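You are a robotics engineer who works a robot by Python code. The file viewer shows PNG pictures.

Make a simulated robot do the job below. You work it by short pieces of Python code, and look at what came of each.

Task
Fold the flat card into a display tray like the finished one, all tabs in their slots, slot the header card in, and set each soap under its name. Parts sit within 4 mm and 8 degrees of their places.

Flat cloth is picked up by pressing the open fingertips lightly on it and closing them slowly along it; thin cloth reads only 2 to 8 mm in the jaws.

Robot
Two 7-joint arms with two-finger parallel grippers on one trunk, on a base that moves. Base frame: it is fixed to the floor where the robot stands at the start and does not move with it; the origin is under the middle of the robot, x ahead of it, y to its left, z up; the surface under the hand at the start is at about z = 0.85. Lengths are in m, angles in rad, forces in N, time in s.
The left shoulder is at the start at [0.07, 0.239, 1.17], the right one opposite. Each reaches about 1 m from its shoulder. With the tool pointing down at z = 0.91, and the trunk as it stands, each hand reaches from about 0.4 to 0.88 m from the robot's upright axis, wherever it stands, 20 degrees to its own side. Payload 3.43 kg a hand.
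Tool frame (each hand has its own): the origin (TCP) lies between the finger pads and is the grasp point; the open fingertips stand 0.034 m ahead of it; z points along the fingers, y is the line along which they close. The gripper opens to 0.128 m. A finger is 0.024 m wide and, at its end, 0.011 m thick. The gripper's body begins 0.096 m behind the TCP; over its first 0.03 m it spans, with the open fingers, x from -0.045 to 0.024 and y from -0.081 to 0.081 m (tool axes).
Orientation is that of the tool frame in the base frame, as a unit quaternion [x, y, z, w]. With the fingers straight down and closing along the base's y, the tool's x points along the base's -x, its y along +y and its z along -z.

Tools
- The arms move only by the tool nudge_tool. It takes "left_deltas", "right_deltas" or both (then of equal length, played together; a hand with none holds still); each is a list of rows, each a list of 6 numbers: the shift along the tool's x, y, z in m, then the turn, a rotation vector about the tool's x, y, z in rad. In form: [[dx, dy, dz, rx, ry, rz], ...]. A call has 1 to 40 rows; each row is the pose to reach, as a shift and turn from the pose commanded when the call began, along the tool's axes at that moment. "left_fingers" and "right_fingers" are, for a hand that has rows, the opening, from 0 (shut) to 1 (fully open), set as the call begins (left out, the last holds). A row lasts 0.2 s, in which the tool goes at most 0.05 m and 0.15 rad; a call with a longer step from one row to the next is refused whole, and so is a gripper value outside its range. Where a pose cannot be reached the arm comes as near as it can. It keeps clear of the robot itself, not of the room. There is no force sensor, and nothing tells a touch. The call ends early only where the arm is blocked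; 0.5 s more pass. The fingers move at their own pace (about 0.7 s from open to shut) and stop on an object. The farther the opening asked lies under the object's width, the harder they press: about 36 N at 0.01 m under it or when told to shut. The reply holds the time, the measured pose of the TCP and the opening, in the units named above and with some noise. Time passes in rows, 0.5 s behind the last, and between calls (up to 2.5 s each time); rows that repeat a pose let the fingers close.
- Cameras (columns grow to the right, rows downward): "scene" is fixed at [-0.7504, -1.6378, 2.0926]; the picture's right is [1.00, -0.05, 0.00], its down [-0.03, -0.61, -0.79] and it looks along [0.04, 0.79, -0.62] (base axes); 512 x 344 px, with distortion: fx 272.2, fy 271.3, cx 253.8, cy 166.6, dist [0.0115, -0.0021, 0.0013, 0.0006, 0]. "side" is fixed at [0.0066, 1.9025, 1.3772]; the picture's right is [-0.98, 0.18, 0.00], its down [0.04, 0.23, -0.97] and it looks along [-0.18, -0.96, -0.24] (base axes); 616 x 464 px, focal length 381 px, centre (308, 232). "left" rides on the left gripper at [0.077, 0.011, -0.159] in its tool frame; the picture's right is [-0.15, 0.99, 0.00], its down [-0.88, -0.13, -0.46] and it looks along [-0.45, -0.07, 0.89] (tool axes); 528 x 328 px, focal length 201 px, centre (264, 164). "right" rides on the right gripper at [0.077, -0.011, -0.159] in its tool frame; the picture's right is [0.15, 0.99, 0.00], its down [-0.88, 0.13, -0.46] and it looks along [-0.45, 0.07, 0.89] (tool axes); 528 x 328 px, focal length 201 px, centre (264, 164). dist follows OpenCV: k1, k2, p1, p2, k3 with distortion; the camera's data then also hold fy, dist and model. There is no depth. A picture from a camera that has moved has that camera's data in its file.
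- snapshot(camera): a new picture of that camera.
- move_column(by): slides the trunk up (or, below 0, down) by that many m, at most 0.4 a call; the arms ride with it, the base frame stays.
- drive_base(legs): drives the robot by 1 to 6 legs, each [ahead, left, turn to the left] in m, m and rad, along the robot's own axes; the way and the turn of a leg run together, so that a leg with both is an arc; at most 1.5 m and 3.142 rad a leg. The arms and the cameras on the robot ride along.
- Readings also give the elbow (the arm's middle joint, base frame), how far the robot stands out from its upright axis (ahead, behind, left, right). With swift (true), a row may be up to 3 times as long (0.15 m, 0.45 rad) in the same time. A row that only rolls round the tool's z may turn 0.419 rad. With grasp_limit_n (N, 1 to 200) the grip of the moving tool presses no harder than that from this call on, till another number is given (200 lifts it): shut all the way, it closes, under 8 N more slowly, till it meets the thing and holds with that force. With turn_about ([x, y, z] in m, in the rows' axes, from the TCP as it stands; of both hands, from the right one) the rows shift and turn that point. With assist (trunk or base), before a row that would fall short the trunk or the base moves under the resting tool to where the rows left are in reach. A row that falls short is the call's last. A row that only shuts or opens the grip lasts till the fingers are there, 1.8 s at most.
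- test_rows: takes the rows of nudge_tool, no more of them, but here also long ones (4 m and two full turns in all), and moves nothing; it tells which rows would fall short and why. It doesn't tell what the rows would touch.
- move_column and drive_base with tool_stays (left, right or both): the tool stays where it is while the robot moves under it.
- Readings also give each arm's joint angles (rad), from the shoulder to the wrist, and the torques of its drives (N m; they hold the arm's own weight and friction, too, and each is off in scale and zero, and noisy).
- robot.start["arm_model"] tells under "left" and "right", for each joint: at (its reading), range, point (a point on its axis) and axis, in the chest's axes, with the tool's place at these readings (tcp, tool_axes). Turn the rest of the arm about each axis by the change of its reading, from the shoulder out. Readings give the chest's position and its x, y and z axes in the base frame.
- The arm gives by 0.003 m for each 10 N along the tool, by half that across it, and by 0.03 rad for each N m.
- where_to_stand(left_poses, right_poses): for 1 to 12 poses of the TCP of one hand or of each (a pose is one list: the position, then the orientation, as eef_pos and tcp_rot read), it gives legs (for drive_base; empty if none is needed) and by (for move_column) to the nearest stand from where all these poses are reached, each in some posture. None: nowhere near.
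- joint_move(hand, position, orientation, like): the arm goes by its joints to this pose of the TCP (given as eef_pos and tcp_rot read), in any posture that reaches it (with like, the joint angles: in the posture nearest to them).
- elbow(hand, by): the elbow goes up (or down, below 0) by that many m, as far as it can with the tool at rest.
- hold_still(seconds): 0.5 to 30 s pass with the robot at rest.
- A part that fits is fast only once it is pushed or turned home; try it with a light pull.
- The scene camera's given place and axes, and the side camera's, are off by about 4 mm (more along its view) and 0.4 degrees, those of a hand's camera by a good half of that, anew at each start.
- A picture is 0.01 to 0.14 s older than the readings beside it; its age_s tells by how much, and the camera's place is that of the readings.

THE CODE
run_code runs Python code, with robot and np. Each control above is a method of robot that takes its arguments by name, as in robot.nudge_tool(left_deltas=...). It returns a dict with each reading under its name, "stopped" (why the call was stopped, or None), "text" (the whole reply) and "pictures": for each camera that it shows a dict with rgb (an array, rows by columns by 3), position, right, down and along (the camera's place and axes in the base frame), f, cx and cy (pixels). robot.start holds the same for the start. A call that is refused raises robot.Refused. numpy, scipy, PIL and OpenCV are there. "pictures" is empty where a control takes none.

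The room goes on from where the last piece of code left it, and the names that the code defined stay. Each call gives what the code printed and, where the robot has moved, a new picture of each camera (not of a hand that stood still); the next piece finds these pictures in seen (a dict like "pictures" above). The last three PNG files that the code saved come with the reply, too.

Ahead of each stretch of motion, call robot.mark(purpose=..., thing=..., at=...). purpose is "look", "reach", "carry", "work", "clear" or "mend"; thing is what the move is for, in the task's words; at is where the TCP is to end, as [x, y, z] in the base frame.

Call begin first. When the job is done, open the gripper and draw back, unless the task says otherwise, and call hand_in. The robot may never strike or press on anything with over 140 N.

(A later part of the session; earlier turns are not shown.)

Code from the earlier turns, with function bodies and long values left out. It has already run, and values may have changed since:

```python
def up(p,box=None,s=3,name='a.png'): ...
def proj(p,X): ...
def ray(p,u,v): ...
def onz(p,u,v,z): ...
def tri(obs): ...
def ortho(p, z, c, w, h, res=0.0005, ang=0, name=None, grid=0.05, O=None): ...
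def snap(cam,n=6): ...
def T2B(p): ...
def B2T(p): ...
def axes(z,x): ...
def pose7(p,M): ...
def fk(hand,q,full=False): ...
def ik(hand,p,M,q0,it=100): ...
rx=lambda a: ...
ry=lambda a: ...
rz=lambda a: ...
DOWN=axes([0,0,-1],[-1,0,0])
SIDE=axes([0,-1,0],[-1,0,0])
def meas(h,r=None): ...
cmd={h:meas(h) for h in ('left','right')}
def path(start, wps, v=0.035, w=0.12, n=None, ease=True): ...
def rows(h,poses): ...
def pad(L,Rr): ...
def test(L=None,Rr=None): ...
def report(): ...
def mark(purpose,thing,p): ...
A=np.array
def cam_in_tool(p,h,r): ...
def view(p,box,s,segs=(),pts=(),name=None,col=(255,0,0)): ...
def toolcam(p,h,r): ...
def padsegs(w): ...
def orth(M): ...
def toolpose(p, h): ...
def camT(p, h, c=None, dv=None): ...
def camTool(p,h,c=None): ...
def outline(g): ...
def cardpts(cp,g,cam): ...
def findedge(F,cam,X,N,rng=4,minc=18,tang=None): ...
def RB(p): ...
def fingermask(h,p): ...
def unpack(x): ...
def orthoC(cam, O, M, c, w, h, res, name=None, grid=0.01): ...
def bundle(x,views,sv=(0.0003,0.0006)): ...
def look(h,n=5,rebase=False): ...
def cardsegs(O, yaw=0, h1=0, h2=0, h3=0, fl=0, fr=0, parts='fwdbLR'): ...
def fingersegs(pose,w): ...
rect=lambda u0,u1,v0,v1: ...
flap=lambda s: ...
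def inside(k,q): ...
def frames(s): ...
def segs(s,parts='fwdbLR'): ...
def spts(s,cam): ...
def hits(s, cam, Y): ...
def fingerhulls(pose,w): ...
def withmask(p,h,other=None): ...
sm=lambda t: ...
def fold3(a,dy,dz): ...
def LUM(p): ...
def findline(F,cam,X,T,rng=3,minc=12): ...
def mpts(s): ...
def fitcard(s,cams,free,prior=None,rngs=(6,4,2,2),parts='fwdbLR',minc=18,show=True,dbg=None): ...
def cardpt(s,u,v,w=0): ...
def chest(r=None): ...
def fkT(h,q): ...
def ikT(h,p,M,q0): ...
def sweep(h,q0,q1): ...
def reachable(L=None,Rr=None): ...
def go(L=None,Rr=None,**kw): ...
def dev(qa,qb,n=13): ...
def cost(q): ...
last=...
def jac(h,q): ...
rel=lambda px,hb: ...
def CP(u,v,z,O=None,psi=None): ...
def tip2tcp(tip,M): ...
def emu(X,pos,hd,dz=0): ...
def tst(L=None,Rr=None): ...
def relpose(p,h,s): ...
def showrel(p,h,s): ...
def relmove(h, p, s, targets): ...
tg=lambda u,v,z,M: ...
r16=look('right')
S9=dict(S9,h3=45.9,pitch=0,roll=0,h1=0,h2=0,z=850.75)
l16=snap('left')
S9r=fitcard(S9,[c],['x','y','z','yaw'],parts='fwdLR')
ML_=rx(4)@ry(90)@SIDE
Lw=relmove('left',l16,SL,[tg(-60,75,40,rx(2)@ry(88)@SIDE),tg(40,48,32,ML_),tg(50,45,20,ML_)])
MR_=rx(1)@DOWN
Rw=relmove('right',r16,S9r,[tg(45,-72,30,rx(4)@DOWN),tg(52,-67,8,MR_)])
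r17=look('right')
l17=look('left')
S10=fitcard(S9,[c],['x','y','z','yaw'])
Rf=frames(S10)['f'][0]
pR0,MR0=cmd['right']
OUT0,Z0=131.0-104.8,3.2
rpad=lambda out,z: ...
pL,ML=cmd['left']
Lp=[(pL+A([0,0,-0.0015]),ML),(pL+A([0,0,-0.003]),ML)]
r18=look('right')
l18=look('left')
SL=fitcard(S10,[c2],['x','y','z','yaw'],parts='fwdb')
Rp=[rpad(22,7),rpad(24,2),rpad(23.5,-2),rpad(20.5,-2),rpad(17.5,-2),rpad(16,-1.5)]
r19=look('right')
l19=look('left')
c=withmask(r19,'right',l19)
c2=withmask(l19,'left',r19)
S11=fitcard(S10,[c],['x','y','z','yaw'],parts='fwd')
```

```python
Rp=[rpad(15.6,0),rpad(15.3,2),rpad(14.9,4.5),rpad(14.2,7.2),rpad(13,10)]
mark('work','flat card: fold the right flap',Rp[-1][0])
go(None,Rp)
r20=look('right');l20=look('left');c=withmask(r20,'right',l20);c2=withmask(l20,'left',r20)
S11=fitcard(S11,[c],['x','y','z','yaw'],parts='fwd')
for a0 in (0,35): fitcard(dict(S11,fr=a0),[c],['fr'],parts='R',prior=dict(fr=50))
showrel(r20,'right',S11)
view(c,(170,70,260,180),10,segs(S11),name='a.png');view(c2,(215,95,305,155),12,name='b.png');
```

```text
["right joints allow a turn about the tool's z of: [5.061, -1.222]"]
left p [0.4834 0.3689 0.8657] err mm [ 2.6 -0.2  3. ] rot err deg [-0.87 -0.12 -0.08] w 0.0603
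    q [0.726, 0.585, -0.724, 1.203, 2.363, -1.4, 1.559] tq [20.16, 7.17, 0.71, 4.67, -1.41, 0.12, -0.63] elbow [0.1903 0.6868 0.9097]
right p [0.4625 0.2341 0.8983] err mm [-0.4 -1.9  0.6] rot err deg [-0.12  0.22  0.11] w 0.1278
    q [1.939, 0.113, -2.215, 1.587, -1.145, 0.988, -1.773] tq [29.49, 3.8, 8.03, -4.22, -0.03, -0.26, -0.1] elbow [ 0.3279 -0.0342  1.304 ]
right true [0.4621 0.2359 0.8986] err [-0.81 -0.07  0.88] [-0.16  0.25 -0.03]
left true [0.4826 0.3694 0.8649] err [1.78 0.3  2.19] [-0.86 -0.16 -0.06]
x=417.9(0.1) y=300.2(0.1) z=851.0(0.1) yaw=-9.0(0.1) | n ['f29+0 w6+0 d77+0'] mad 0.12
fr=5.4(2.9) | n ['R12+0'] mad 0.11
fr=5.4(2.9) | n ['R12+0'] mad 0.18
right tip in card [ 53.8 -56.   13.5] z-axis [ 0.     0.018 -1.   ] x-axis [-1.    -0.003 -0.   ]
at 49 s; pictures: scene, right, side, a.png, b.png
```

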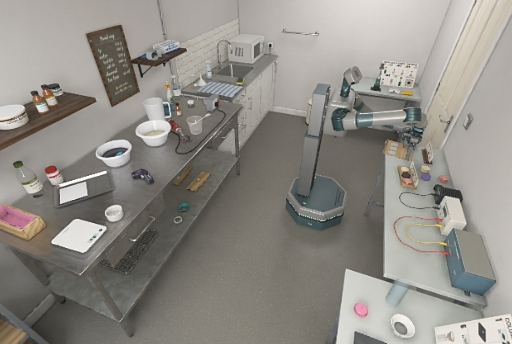

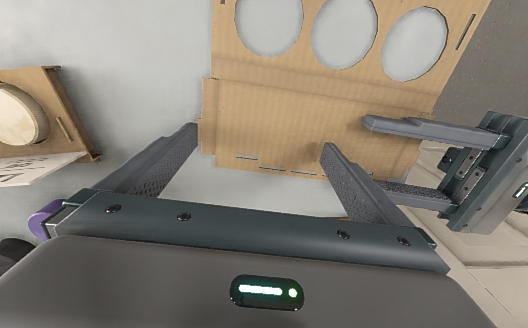

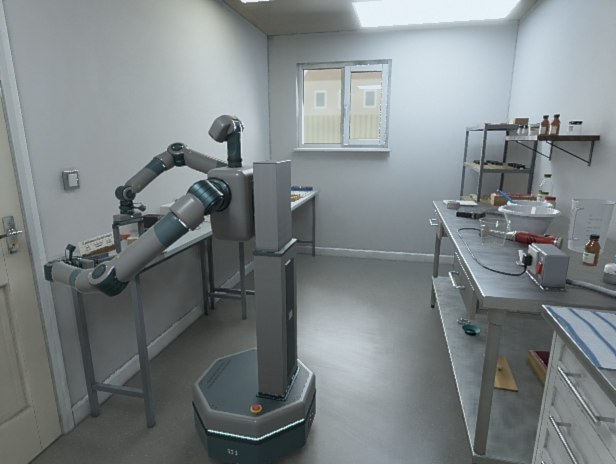

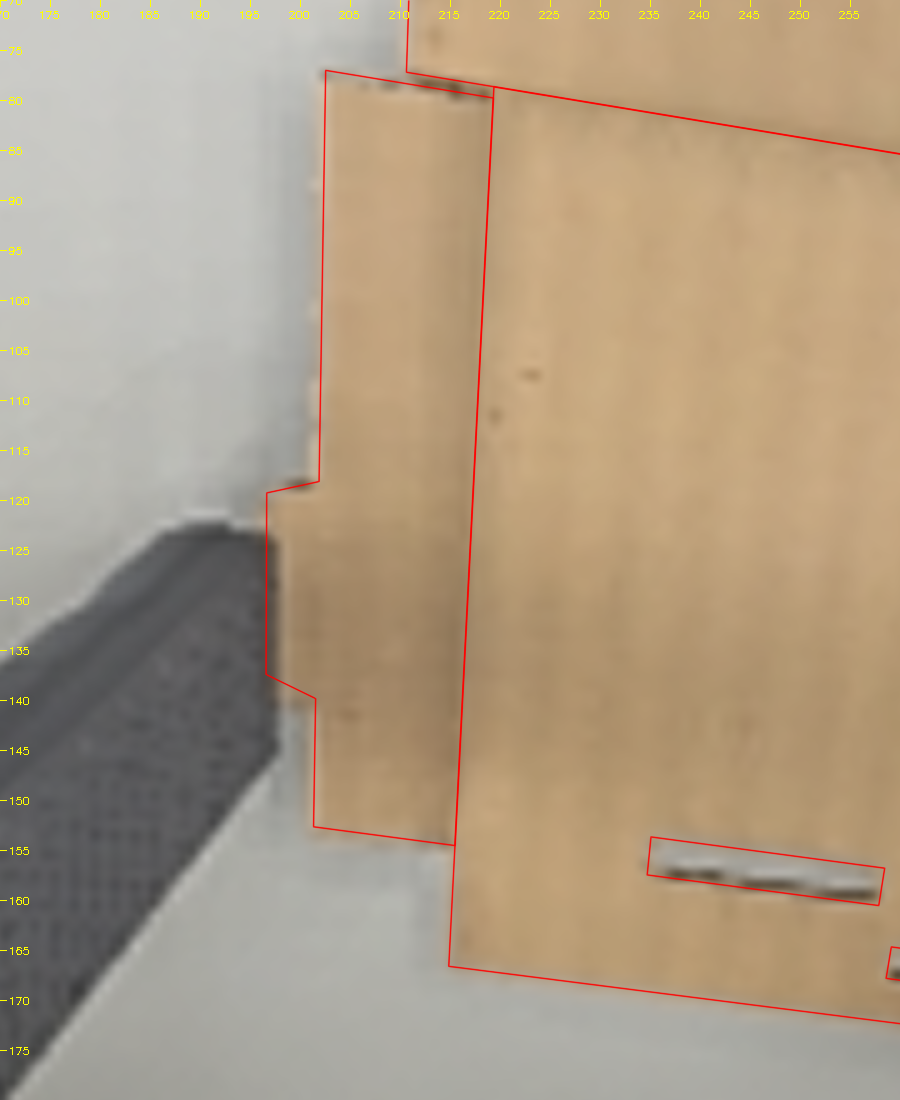

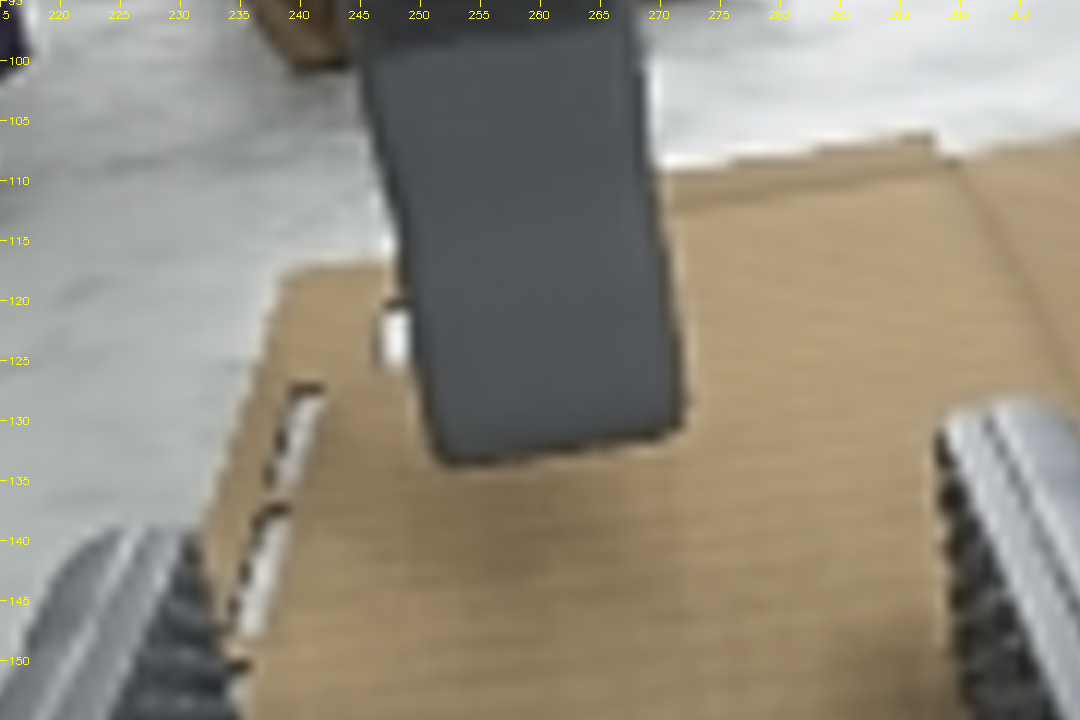

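```python
for p_,o_ in ((l17,r17),(l18,r18),(l20,r20)):
    cc=withmask(p_,'left',o_);s_=fitcard(S10,[cc],['x','y','z','yaw'],parts='fwdb',show=False);fitcard(s_,[cc],['fr'],parts='R')
Rp=[rpad(21,8),rpad(24,3),rpad(23.5,-2.5),rpad(19.5,-2.5),rpad(15.8,-2),rpad(14.7,1.2),rpad(13.3,4),rpad(11.5,7),rpad(8.5,10.3),rpad(5,12.5)]
mark('mend','flat card: fold the right flap',Rp[-1][0])
go(None,Rp)
r21=look('right');l21=look('left');c=withmask(r21,'right',l21);c2=withmask(l21,'left',r21)
S11=fitcard(S11,[c],['x','y','z','yaw'],parts='fwd')
for a0 in (10,65): fitcard(dict(S11,fr=a0),[c],['fr'],parts='R',prior=dict(fr=50))
showrel(r21,'right',S11)
view(c,(170,70,260,180),10,segs(S11,'fwd'),name='a.png');view(c2,(215,85,305,145),12,name='b.png');
```

```text
fr=-3.2(1.1) | n ['R8+0'] mad 0.12
fr=-2.7(1.0) | n ['R7+0'] mad 0.05
fr=3.1(1.0) | n ['R8+0'] mad 0.07
["right joints allow a turn about the tool's z of: [5.061, -1.222]"]
left p [0.4835 0.3684 0.8657] err mm [ 2.6 -0.7  3. ] rot err deg [-0.93 -0.07 -0.04] w 0.0603
    q [0.724, 0.583, -0.724, 1.197, 2.361, -1.401, 1.555] tq [19.79, 6.78, 0.6, 5.02, -1.34, 0.16, -0.64] elbow [0.1928 0.6862 0.9094]
right p [0.4632 0.2436 0.9003] err mm [-1.  -0.2  0.1] rot err deg [-0.68  0.15  0.11] w 0.1278
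    q [1.937, 0.093, -2.213, 1.566, -1.136, 0.998, -1.773] tq [27.96, 2.67, 8.35, -3.41, 0.2, -1.2, -0.08] elbow [ 0.3299 -0.0251  1.3063]
right true [0.4644 0.2433 0.9021] err [ 0.23 -0.51  1.95] [-0.56  0.12 -0.05]
left true [0.4845 0.3691 0.8657] err [3.63 0.04 3.04] [-0.9   0.   -0.05]
x=419.7(0.1) y=301.2(0.1) z=851.7(0.1) yaw=-9.0(0.1) | n ['f30+0 w6+0 d77+0'] mad 0.12
fr=62.5(0.5) | n ['R12+0'] mad 0.05
fr=62.5(0.5) | n ['R12+0'] mad 0.05
right tip in card [ 53.4 -49.8  16.4] z-axis [ 0.004  0.012 -1.   ] x-axis [-1.    -0.003 -0.004]
at 51 s; pictures: scene, right, side, a.png, b.png
```

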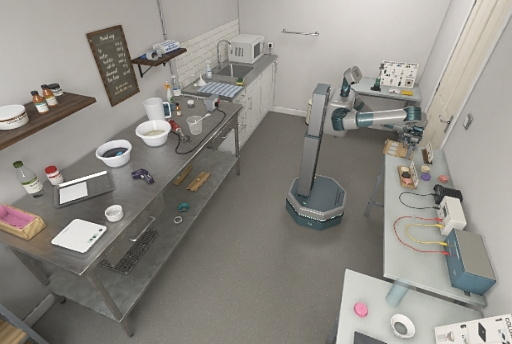

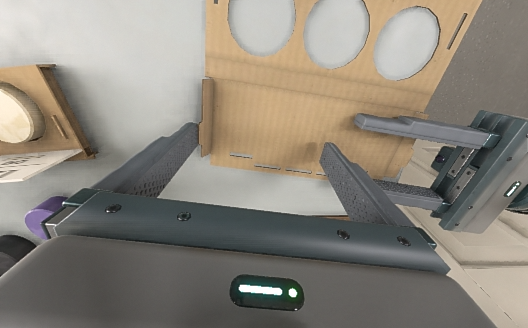

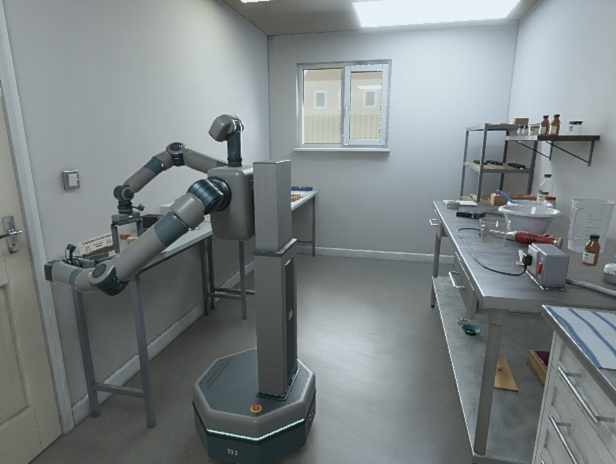

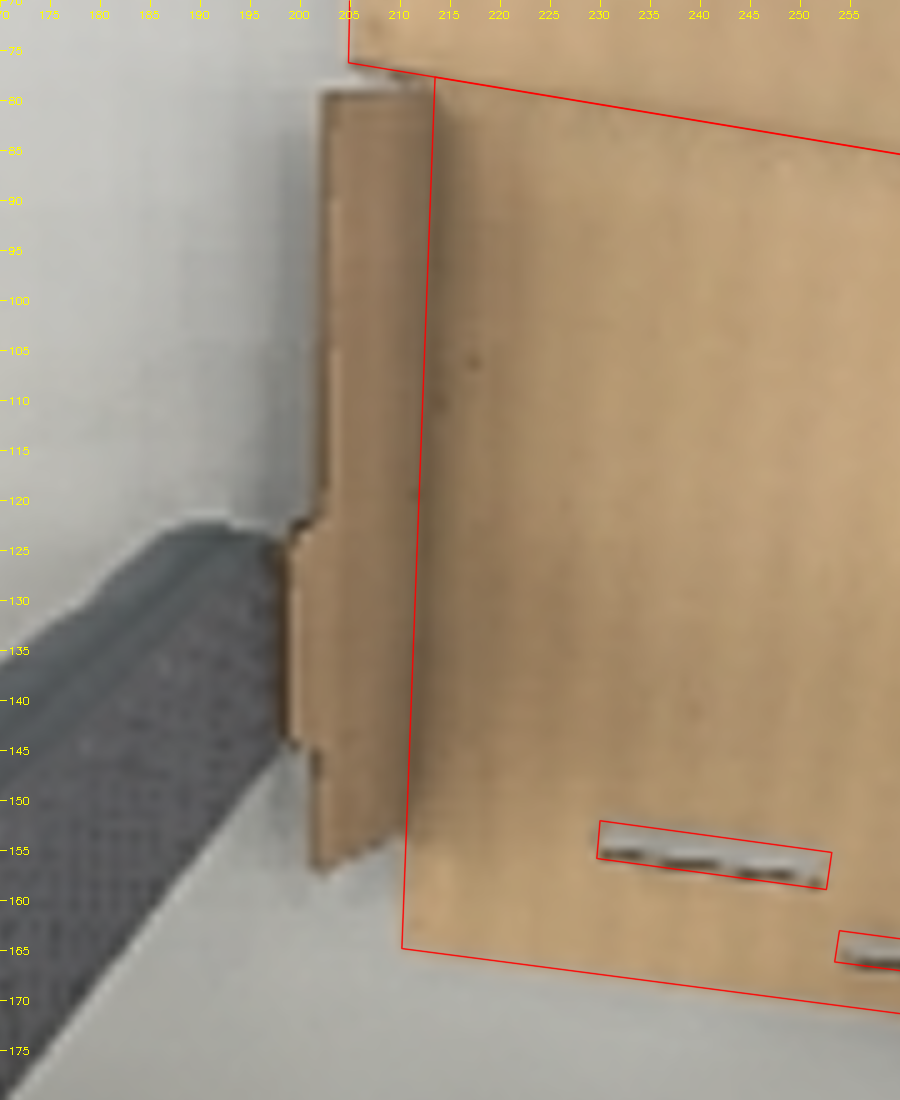

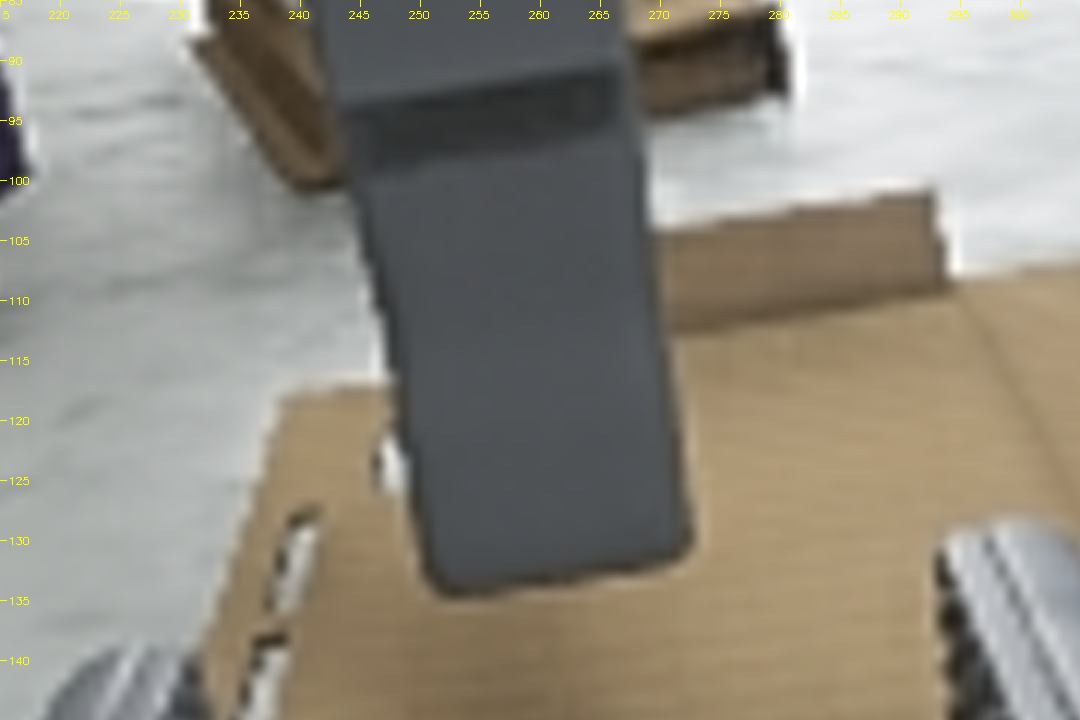

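```python
Rp=[rpad(0.5,13.2),rpad(-3.8,13.5),rpad(-9,12.6),rpad(-13.3,9.8),rpad(-15.8,6.8)]
mark('work','flat card: crease the right flap',Rp[-1][0])
go(None,Rp)
r22=look('right');l22=look('left');c=withmask(r22,'right',l22);c2=withmask(l22,'left',r22)
S12=fitcard(S11,[c],['x','y','z','yaw'],parts='fwd')
for a0 in (125,145): S12b=fitcard(dict(S12,fr=a0),[c],['fr'],parts='R',prior=dict(fr=50))
showrel(r22,'right',S12)
view(c,(160,60,250,180),10,segs(S12b),name='a.png');view(c2,(215,85,305,145),12,name='b.png');
```

```text
["right joints allow a turn about the tool's z of: [5.061, -1.222]"]
left p [0.4834 0.3686 0.8657] err mm [ 2.6 -0.5  3. ] rot err deg [-0.93 -0.07 -0.04] w 0.0603
    q [0.724, 0.583, -0.724, 1.197, 2.361, -1.4, 1.555] tq [20.08, 6.49, 0.67, 4.72, -1.48, 0.11, -0.68] elbow [0.1928 0.6862 0.9094]
right p [0.4671 0.2652 0.8951] err mm [-0.3  0.8  0.6] rot err deg [-0.34  0.19  0.  ] w 0.1278
    q [1.913, 0.051, -2.199, 1.515, -1.131, 1.007, -1.77] tq [28.33, 3.48, 6.85, -3.84, -0.3, -0.7, -0.12] elbow [ 0.3352 -0.0069  1.2988]
right true [0.4662 0.2657 0.8955] err [-1.2   1.26  1.06] [-0.26  0.27  0.04]
left true [0.4844 0.3694 0.8657] err [3.63 0.32 3.  ] [-0.92  0.   -0.04]
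x=418.5(0.1) y=301.7(0.1) z=851.3(0.1) yaw=-9.0(0.1) | n ['f29+0 w6+0 d68+0'] mad 0.16
fr=130.1(21.4) | n ['R8+0'] mad 0.05
fr=148.2(0.6) | n ['R8+9'] mad 0.09
right tip in card [ 52.7 -27.6  10.2] z-axis [ 0.     0.016 -1.   ] x-axis [-1.    -0.003 -0.   ]
at 53 s; pictures: scene, right, side, a.png, b.png
```

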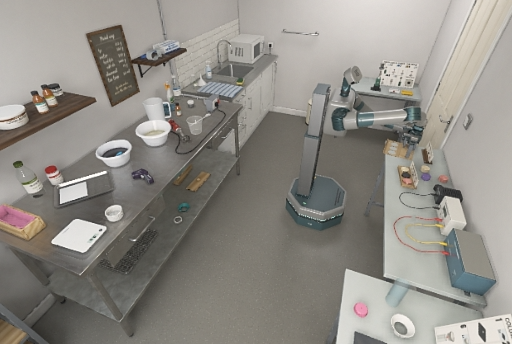

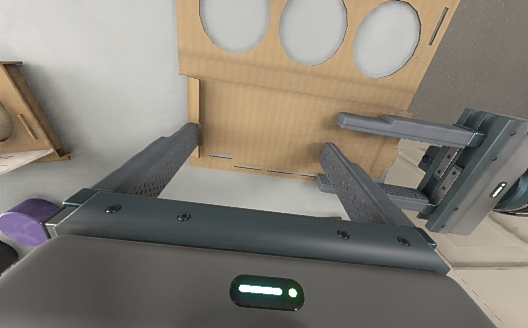

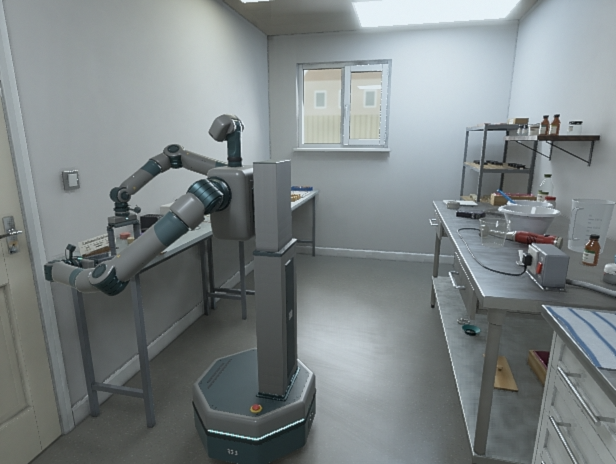

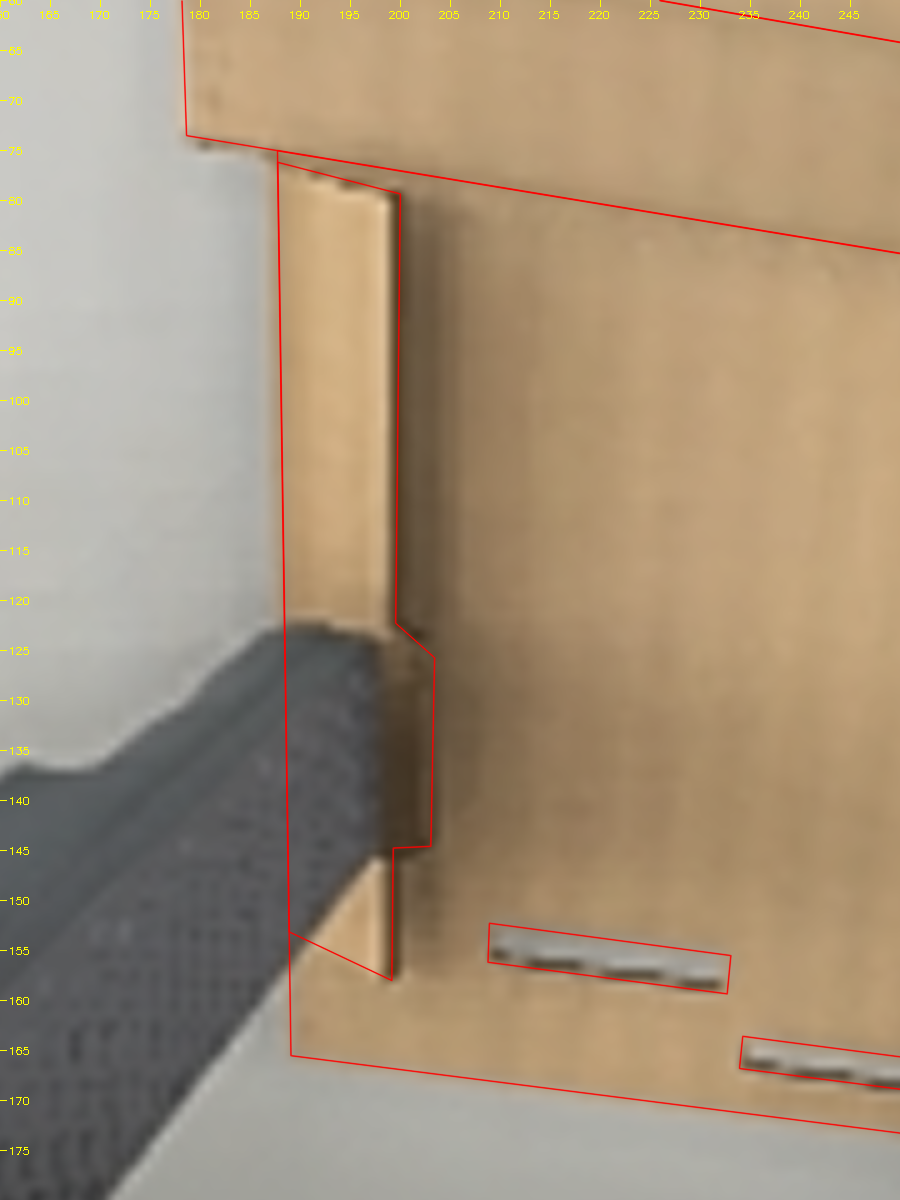

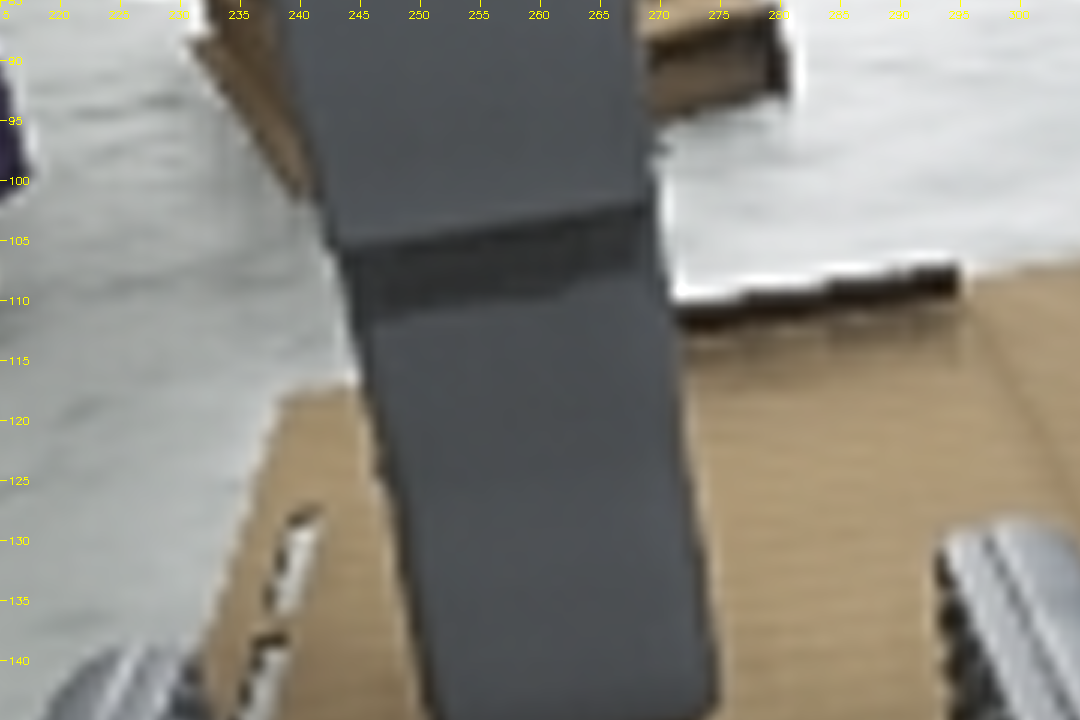

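```python
Rp=[rpad(-12,10.5),rpad(-6.5,12.8),rpad(0,13.3),rpad(6,12.3),rpad(11,11)]
go(None,Rp)
r23=look('right');l23=look('left');c=withmask(r23,'right',l23);c2=withmask(l23,'left',r23)
S13=fitcard(S11,[c],['x','y','z','yaw'],parts='fwd')
for a0 in (55,75,90): S13b=fitcard(dict(S13,fr=a0),[c],['fr'],parts='R',prior=dict(fr=50))
showrel(r23,'right',S13)
view(c,(170,60,260,180),10,segs(S13,'fwd'),name='a.png');view(c2,(215,85,305,145),12,name='b.png');
```

```text
["right joints allow a turn about the tool's z of: [5.061, -1.222]"]
left p [0.4836 0.3684 0.8657] err mm [ 2.7 -0.7  3. ] rot err deg [-0.93 -0.07 -0.04] w 0.0603
    q [0.724, 0.583, -0.724, 1.197, 2.361, -1.401, 1.555] tq [19.94, 6.87, 0.71, 5.03, -1.43, 0.26, -0.67] elbow [0.1928 0.6862 0.9094]
right p [0.4615 0.2373 0.8987] err mm [-1.7 -0.6  0. ] rot err deg [-0.12  0.22  0.11] w 0.1278
    q [1.943, 0.105, -2.224, 1.587, -1.138, 0.977, -1.772] tq [29.51, 3.92, 7.35, -3.52, -0.17, -0.49, -0.1] elbow [ 0.3281 -0.0311  1.3052]
right true [0.4624 0.2373 0.8996] err [-0.86 -0.66  0.91] [0.04 0.23 0.03]
left true [0.4846 0.3692 0.8657] err [3.77 0.11 3.06] [-0.91  0.01 -0.06]
x=419.3(0.1) y=300.6(0.1) z=851.6(0.1) yaw=-9.0(0.1) | n ['f30+0 w6+0 d78+0'] mad 0.19
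fr=70.9(0.5) | n ['R17+0'] mad 0.18
fr=70.9(0.5) | n ['R17+0'] mad 0.18
fr=70.9(0.5) | n ['R17+0'] mad 0.18
right tip in card [ 52.5 -55.1  14. ] z-axis [ 0.     0.022 -1.   ] x-axis [-1.    -0.003 -0.   ]
at 54 s; pictures: scene, right, side, a.png, b.png
```

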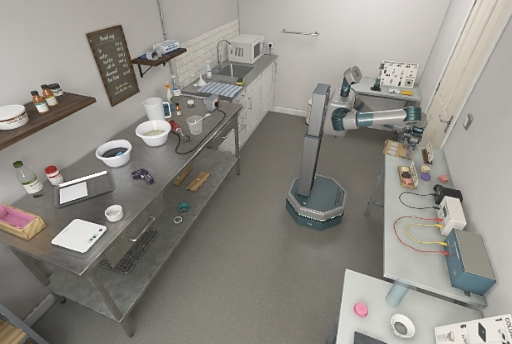

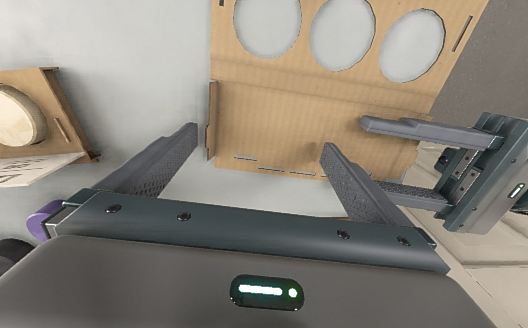

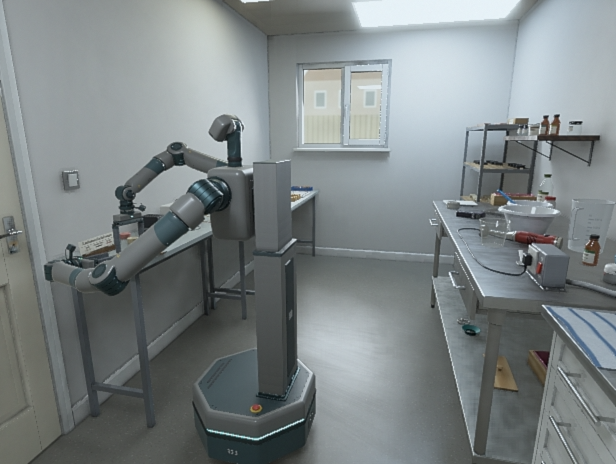

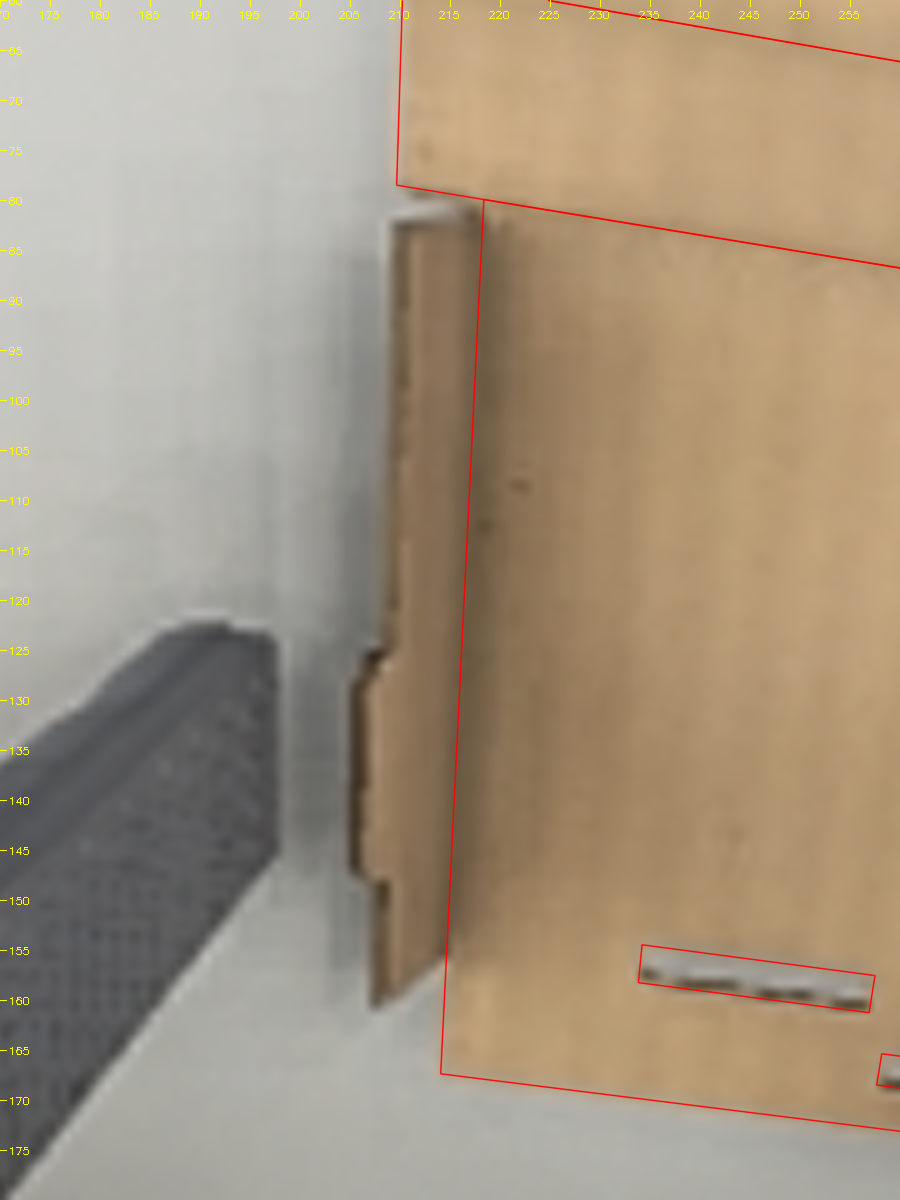

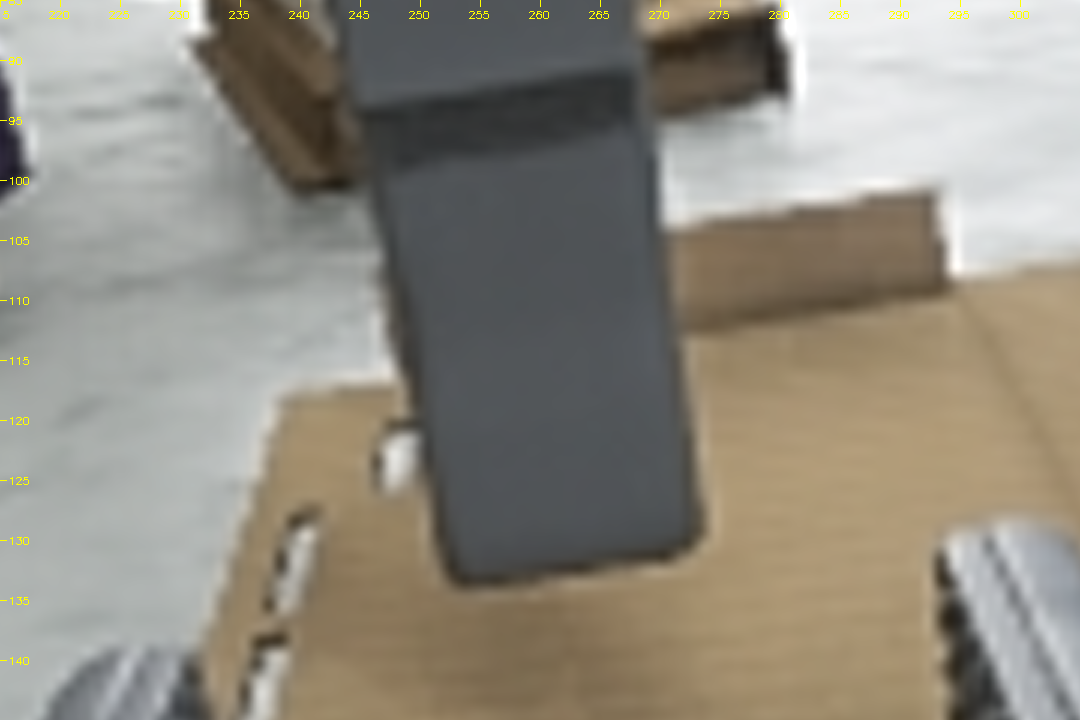

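```python
Rp=[rpad(4,12.8),rpad(-3.8,13.5),rpad(-11,11.5),rpad(-15.8,6.8),rpad(-17.6,1.5),rpad(-17.8,-2.5)]
mark('work','flat card: crease the right flap',Rp[-1][0])
go(None,Rp,quiet=True)
t_hold=last['clock']
r24=look('right',3);l24=look('left',3);c=withmask(r24,'right',l24);c2=withmask(l24,'left',r24)
S14=fitcard(S11,[c],['x','y','z','yaw'],parts='fwd');showrel(r24,'right',S14)
for a0 in (155,175): S14b=fitcard(dict(S14,fr=a0),[c],['fr'],parts='R',prior=dict(fr=50))
view(c,(160,60,250,180),10,segs(S14,'fwd'),name='b.png');view(c2,(215,85,305,145),12,name='c.png');
Rp=[rpad(-17,2.5),rpad(-15,7.5),rpad(-10.5,11.5),rpad(-4,13.3),rpad(2,13),rpad(7,12)]
go(None,Rp);print(t_hold,last['clock'])
r25=look('right');l25=look('left');c=withmask(r25,'right',l25);c2=withmask(l25,'left',r25)
S15=fitcard(S11,[c],['x','y','z','yaw'],parts='fwd')
for a0 in (75,90,105): S15b=fitcard(dict(S15,fr=a0),[c],['fr'],parts='R',prior=dict(fr=50))
showrel(r25,'right',S15)
view(c,(170,60,260,180),10,segs(S15,'fwd'),name='a.png');
```

```text
["right joints allow a turn about the tool's z of: [5.061, -1.222]"]
right true [0.4678 0.2679 0.8896] err [0.07 1.54 4.46] [-0.4   0.11  0.07]
left true [0.4844 0.3692 0.8657] err [3.6  0.12 3.05] [-0.9  -0.   -0.05]
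x=420.3(0.1) y=301.7(0.1) z=851.4(0.1) yaw=-9.0(0.1) | n ['f28+0 w6+0 d67+0'] mad 0.14
right tip in card [ 52.3 -25.5   4.2] z-axis [ 0.003  0.014 -1.   ] x-axis [-1.    -0.004 -0.003]
fr=131.5(22.0) | n ['R8+0'] mad 0.1
fr=132.4(22.2) | n ['R8+0'] mad 0.09
["right joints allow a turn about the tool's z of: [5.061, -1.222]"]
left p [0.4835 0.3684 0.8657] err mm [ 2.6 -0.7  3. ] rot err deg [-0.87 -0.12 -0.22] w 0.0603
    q [0.724, 0.583, -0.724, 1.199, 2.361, -1.4, 1.557] tq [20.24, 6.91, 0.25, 5.02, -1.44, 0.28, -0.71] elbow [0.1929 0.688  0.9111]
right p [0.4635 0.2404 0.9013] err mm [-0.4 -1.5  1.6] rot err deg [-0.12  0.22  0.  ] w 0.1278
    q [1.944, 0.098, -2.222, 1.574, -1.129, 0.981, -1.777] tq [29.61, 3.94, 7.81, -4.14, 0.06, -0.26, -0.12] elbow [ 0.3285 -0.0266  1.3102]
55.7 57.4
right true [0.464  0.2429 0.9005] err [0.12 1.   0.86] [-0.07  0.12 -0.05]
left true [0.4845 0.3692 0.8658] err [3.67 0.06 3.08] [-0.91  0.   -0.07]
x=419.5(0.1) y=302.7(0.1) z=851.1(0.1) yaw=-9.0(0.1) | n ['f29+0 w6+0 d77+0'] mad 0.15
fr=84.6(0.7) | n ['R14+1'] mad 0.31
fr=84.6(0.7) | n ['R14+1'] mad 0.31
fr=103.9(1.7) | n ['R1+0'] mad 0.0
right tip in card [ 53.3 -51.4  15.5] z-axis [ 0.002  0.02  -1.   ] x-axis [-1.    -0.001 -0.002]
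at 57 s; pictures: scene, side, b.png, c.png, a.png
```

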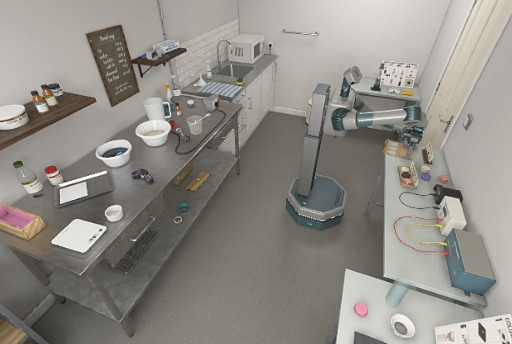

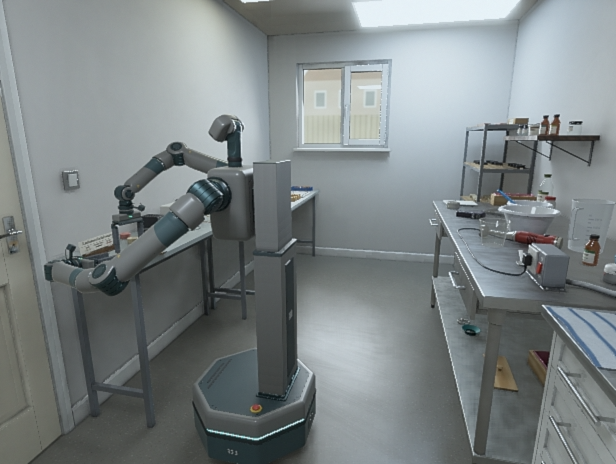

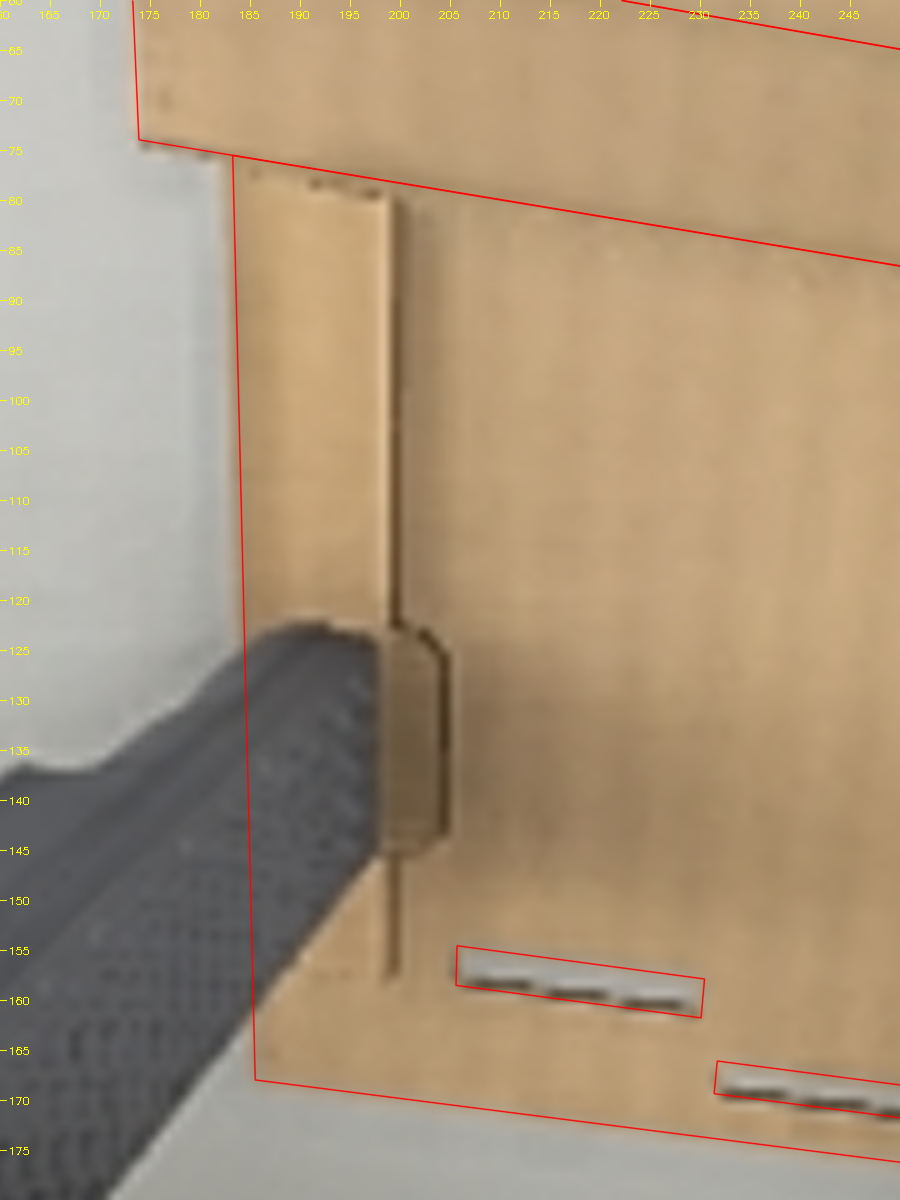

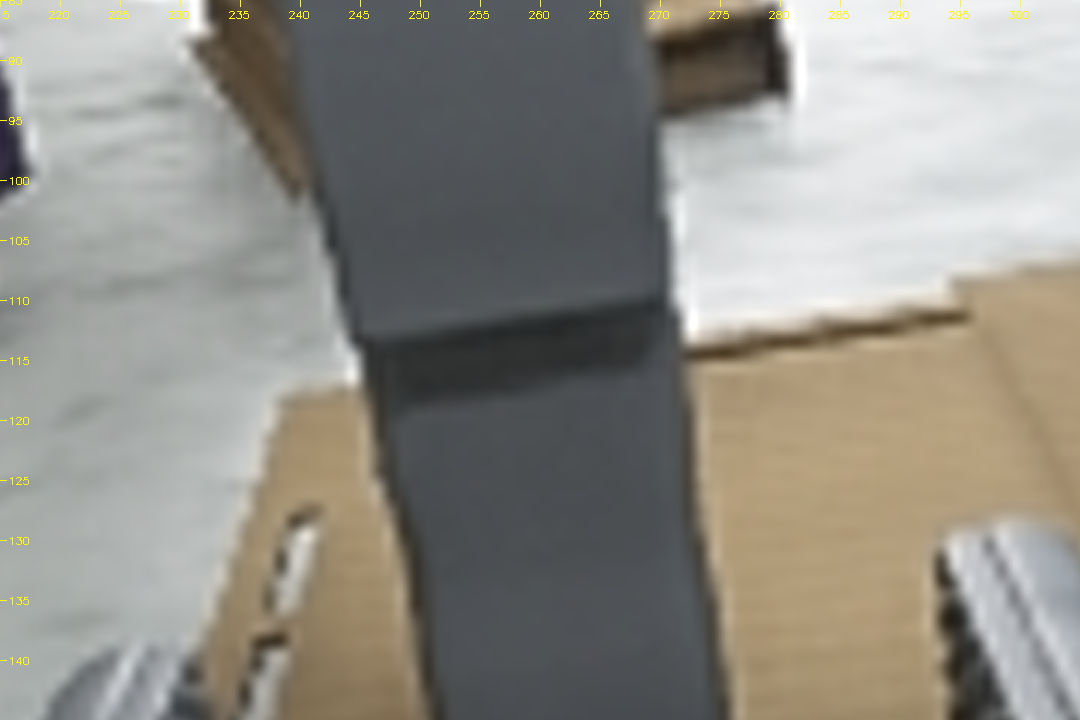

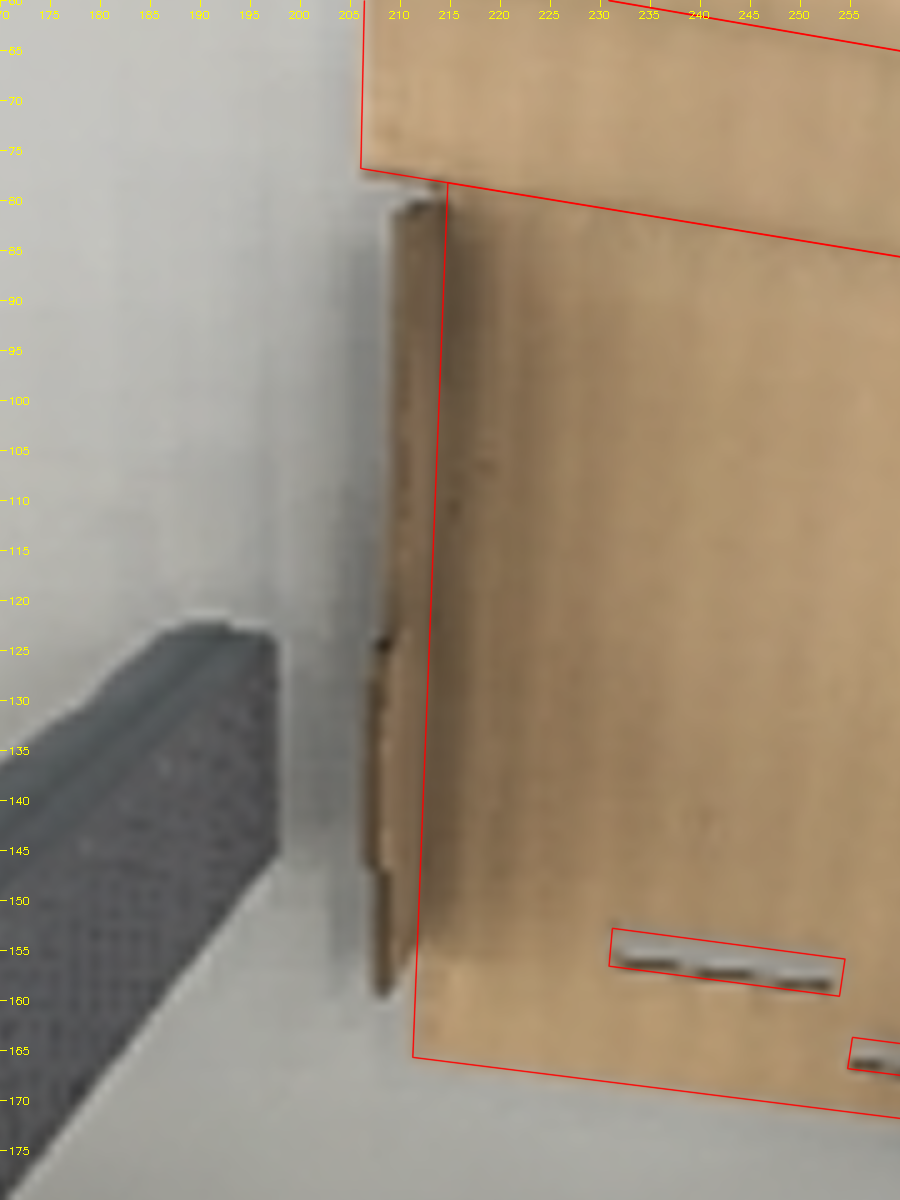

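```python
def tabv(cam,s,side,us=(46,49,52,55,58),h=21.0):
    Rf,O=frames(s)['f'];X=A([[u,side*106,h] for u in us])*1e-3@Rf.T+O
    uv,n,ok=findline(LUM(cam),cam,X,np.tile(Rf[:,0],(len(X),1)),3,minc=8)
    out=[]
    for q in uv[ok]:
        d=ray(cam,*q)@Rf;o=(cam['position']-O)@Rf;out.append((o+d*(h*1e-3-o[2])/d[2])[1]*1e3)
    return np.round(out,2)
print('tab v',tabv(c,S15,-1),tabv(c,S15,-1,(10,20,30,70,75),15.7))
Rp=[rpad(0,13.3),rpad(-7,13.5),rpad(-13,11),rpad(-17.5,5.5),rpad(-19,-1),rpad(-19,-5.5),rpad(-19,-8)]
mark('work','flat card: crease the right flap',Rp[-1][0])
go(None,Rp)
r26=look('right',3);l26=look('left',3);c=withmask(r26,'right',l26);c2=withmask(l26,'left',r26)
S14=fitcard(S11,[c],['x','y','z','yaw'],parts='fwd');showrel(r26,'right',S14)
view(c,(160,60,250,180),10,segs(S14,'fwd'),name='b.png');view(c2,(215,85,305,145),12,name='c.png');
Rp=[rpad(-18.5,-2),rpad(-17.5,4),rpad(-14.5,8.5),rpad(-10,12),rpad(-4,13.5),rpad(2,13),rpad(6,12.5)]
go(None,Rp,quiet=True)
r27=look('right');l27=look('left');c=withmask(r27,'right',l27);c2=withmask(l27,'left',r27)
S15=fitcard(S11,[c],['x','y','z','yaw'],parts='fwd')
S15b=fitcard(dict(S15,fr=86),[c],['fr'],parts='R',prior=dict(fr=50))
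print('tab v',tabv(c,S15,-1),tabv(c,S15,-1,(10,20,30,70,75),15.7))
view(c,(170,60,260,180),10,segs(dict(S15,fr=90),'fwdR'),name='a.png');
```

```text
tab v [-105.66 -105.81 -105.79 -105.74 -105.67] [-105.49 -105.47 -105.41]
["right joints allow a turn about the tool's z of: [5.061, -1.222]"]
left p [0.4827 0.3696 0.8653] err mm [1.9 0.5 2.6] rot err deg [-0.69 -0.15 -0.15] w 0.0603
    q [0.724, 0.583, -0.724, 1.197, 2.36, -1.4, 1.555] tq [20.53, 6.38, 0.81, 5.12, -1.35, 0.07, -0.73] elbow [0.1897 0.6893 0.9086]
right p [0.4681 0.2679 0.8886] err mm [0.2 0.4 8.9] rot err deg [-1.49  0.16 -0.  ] w 0.1278
    q [1.902, 0.026, -2.213, 1.491, -1.127, 1.012, -1.772] tq [21.53, 2.31, 4.72, -2.72, 0.15, -1.75, -0.07] elbow [0.3315 0.006  1.293 ]
right true [0.4688 0.2689 0.8861] err [0.97 1.3  6.44] [-1.53  0.2  -0.01]
left true [0.4822 0.368  0.8659] err [ 1.41 -1.13  3.24] [-0.85 -0.23 -0.2 ]
x=420.6(0.1) y=302.3(0.1) z=849.6(0.1) yaw=-9.0(0.1) | n ['f28+0 w6+0 d66+0'] mad 0.13
right tip in card [ 53.  -25.7   2.5] z-axis [ 0.005 -0.005 -1.   ] x-axis [-1.    -0.003 -0.005]
["right joints allow a turn about the tool's z of: [5.061, -1.222]"]
right true [0.465  0.2439 0.9002] err [1.04 0.99 0.06] [-0.1   0.12 -0.01]
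left true [0.4831 0.369  0.8652] err [ 2.28 -0.14  2.5 ] [-0.74 -0.05 -0.12]
x=419.6(0.1) y=301.4(0.1) z=850.1(0.1) yaw=-8.9(0.1) | n ['f30+0 w6+0 d75+0'] mad 0.13
fr=90.0(0.7) | n ['R13+2'] mad 0.44
tab v [-103.91 -103.81 -103.79 -103.74 -103.7 ] [-103.99 -103.95]
at 61 s; pictures: scene, side, b.png, c.png, a.png
```

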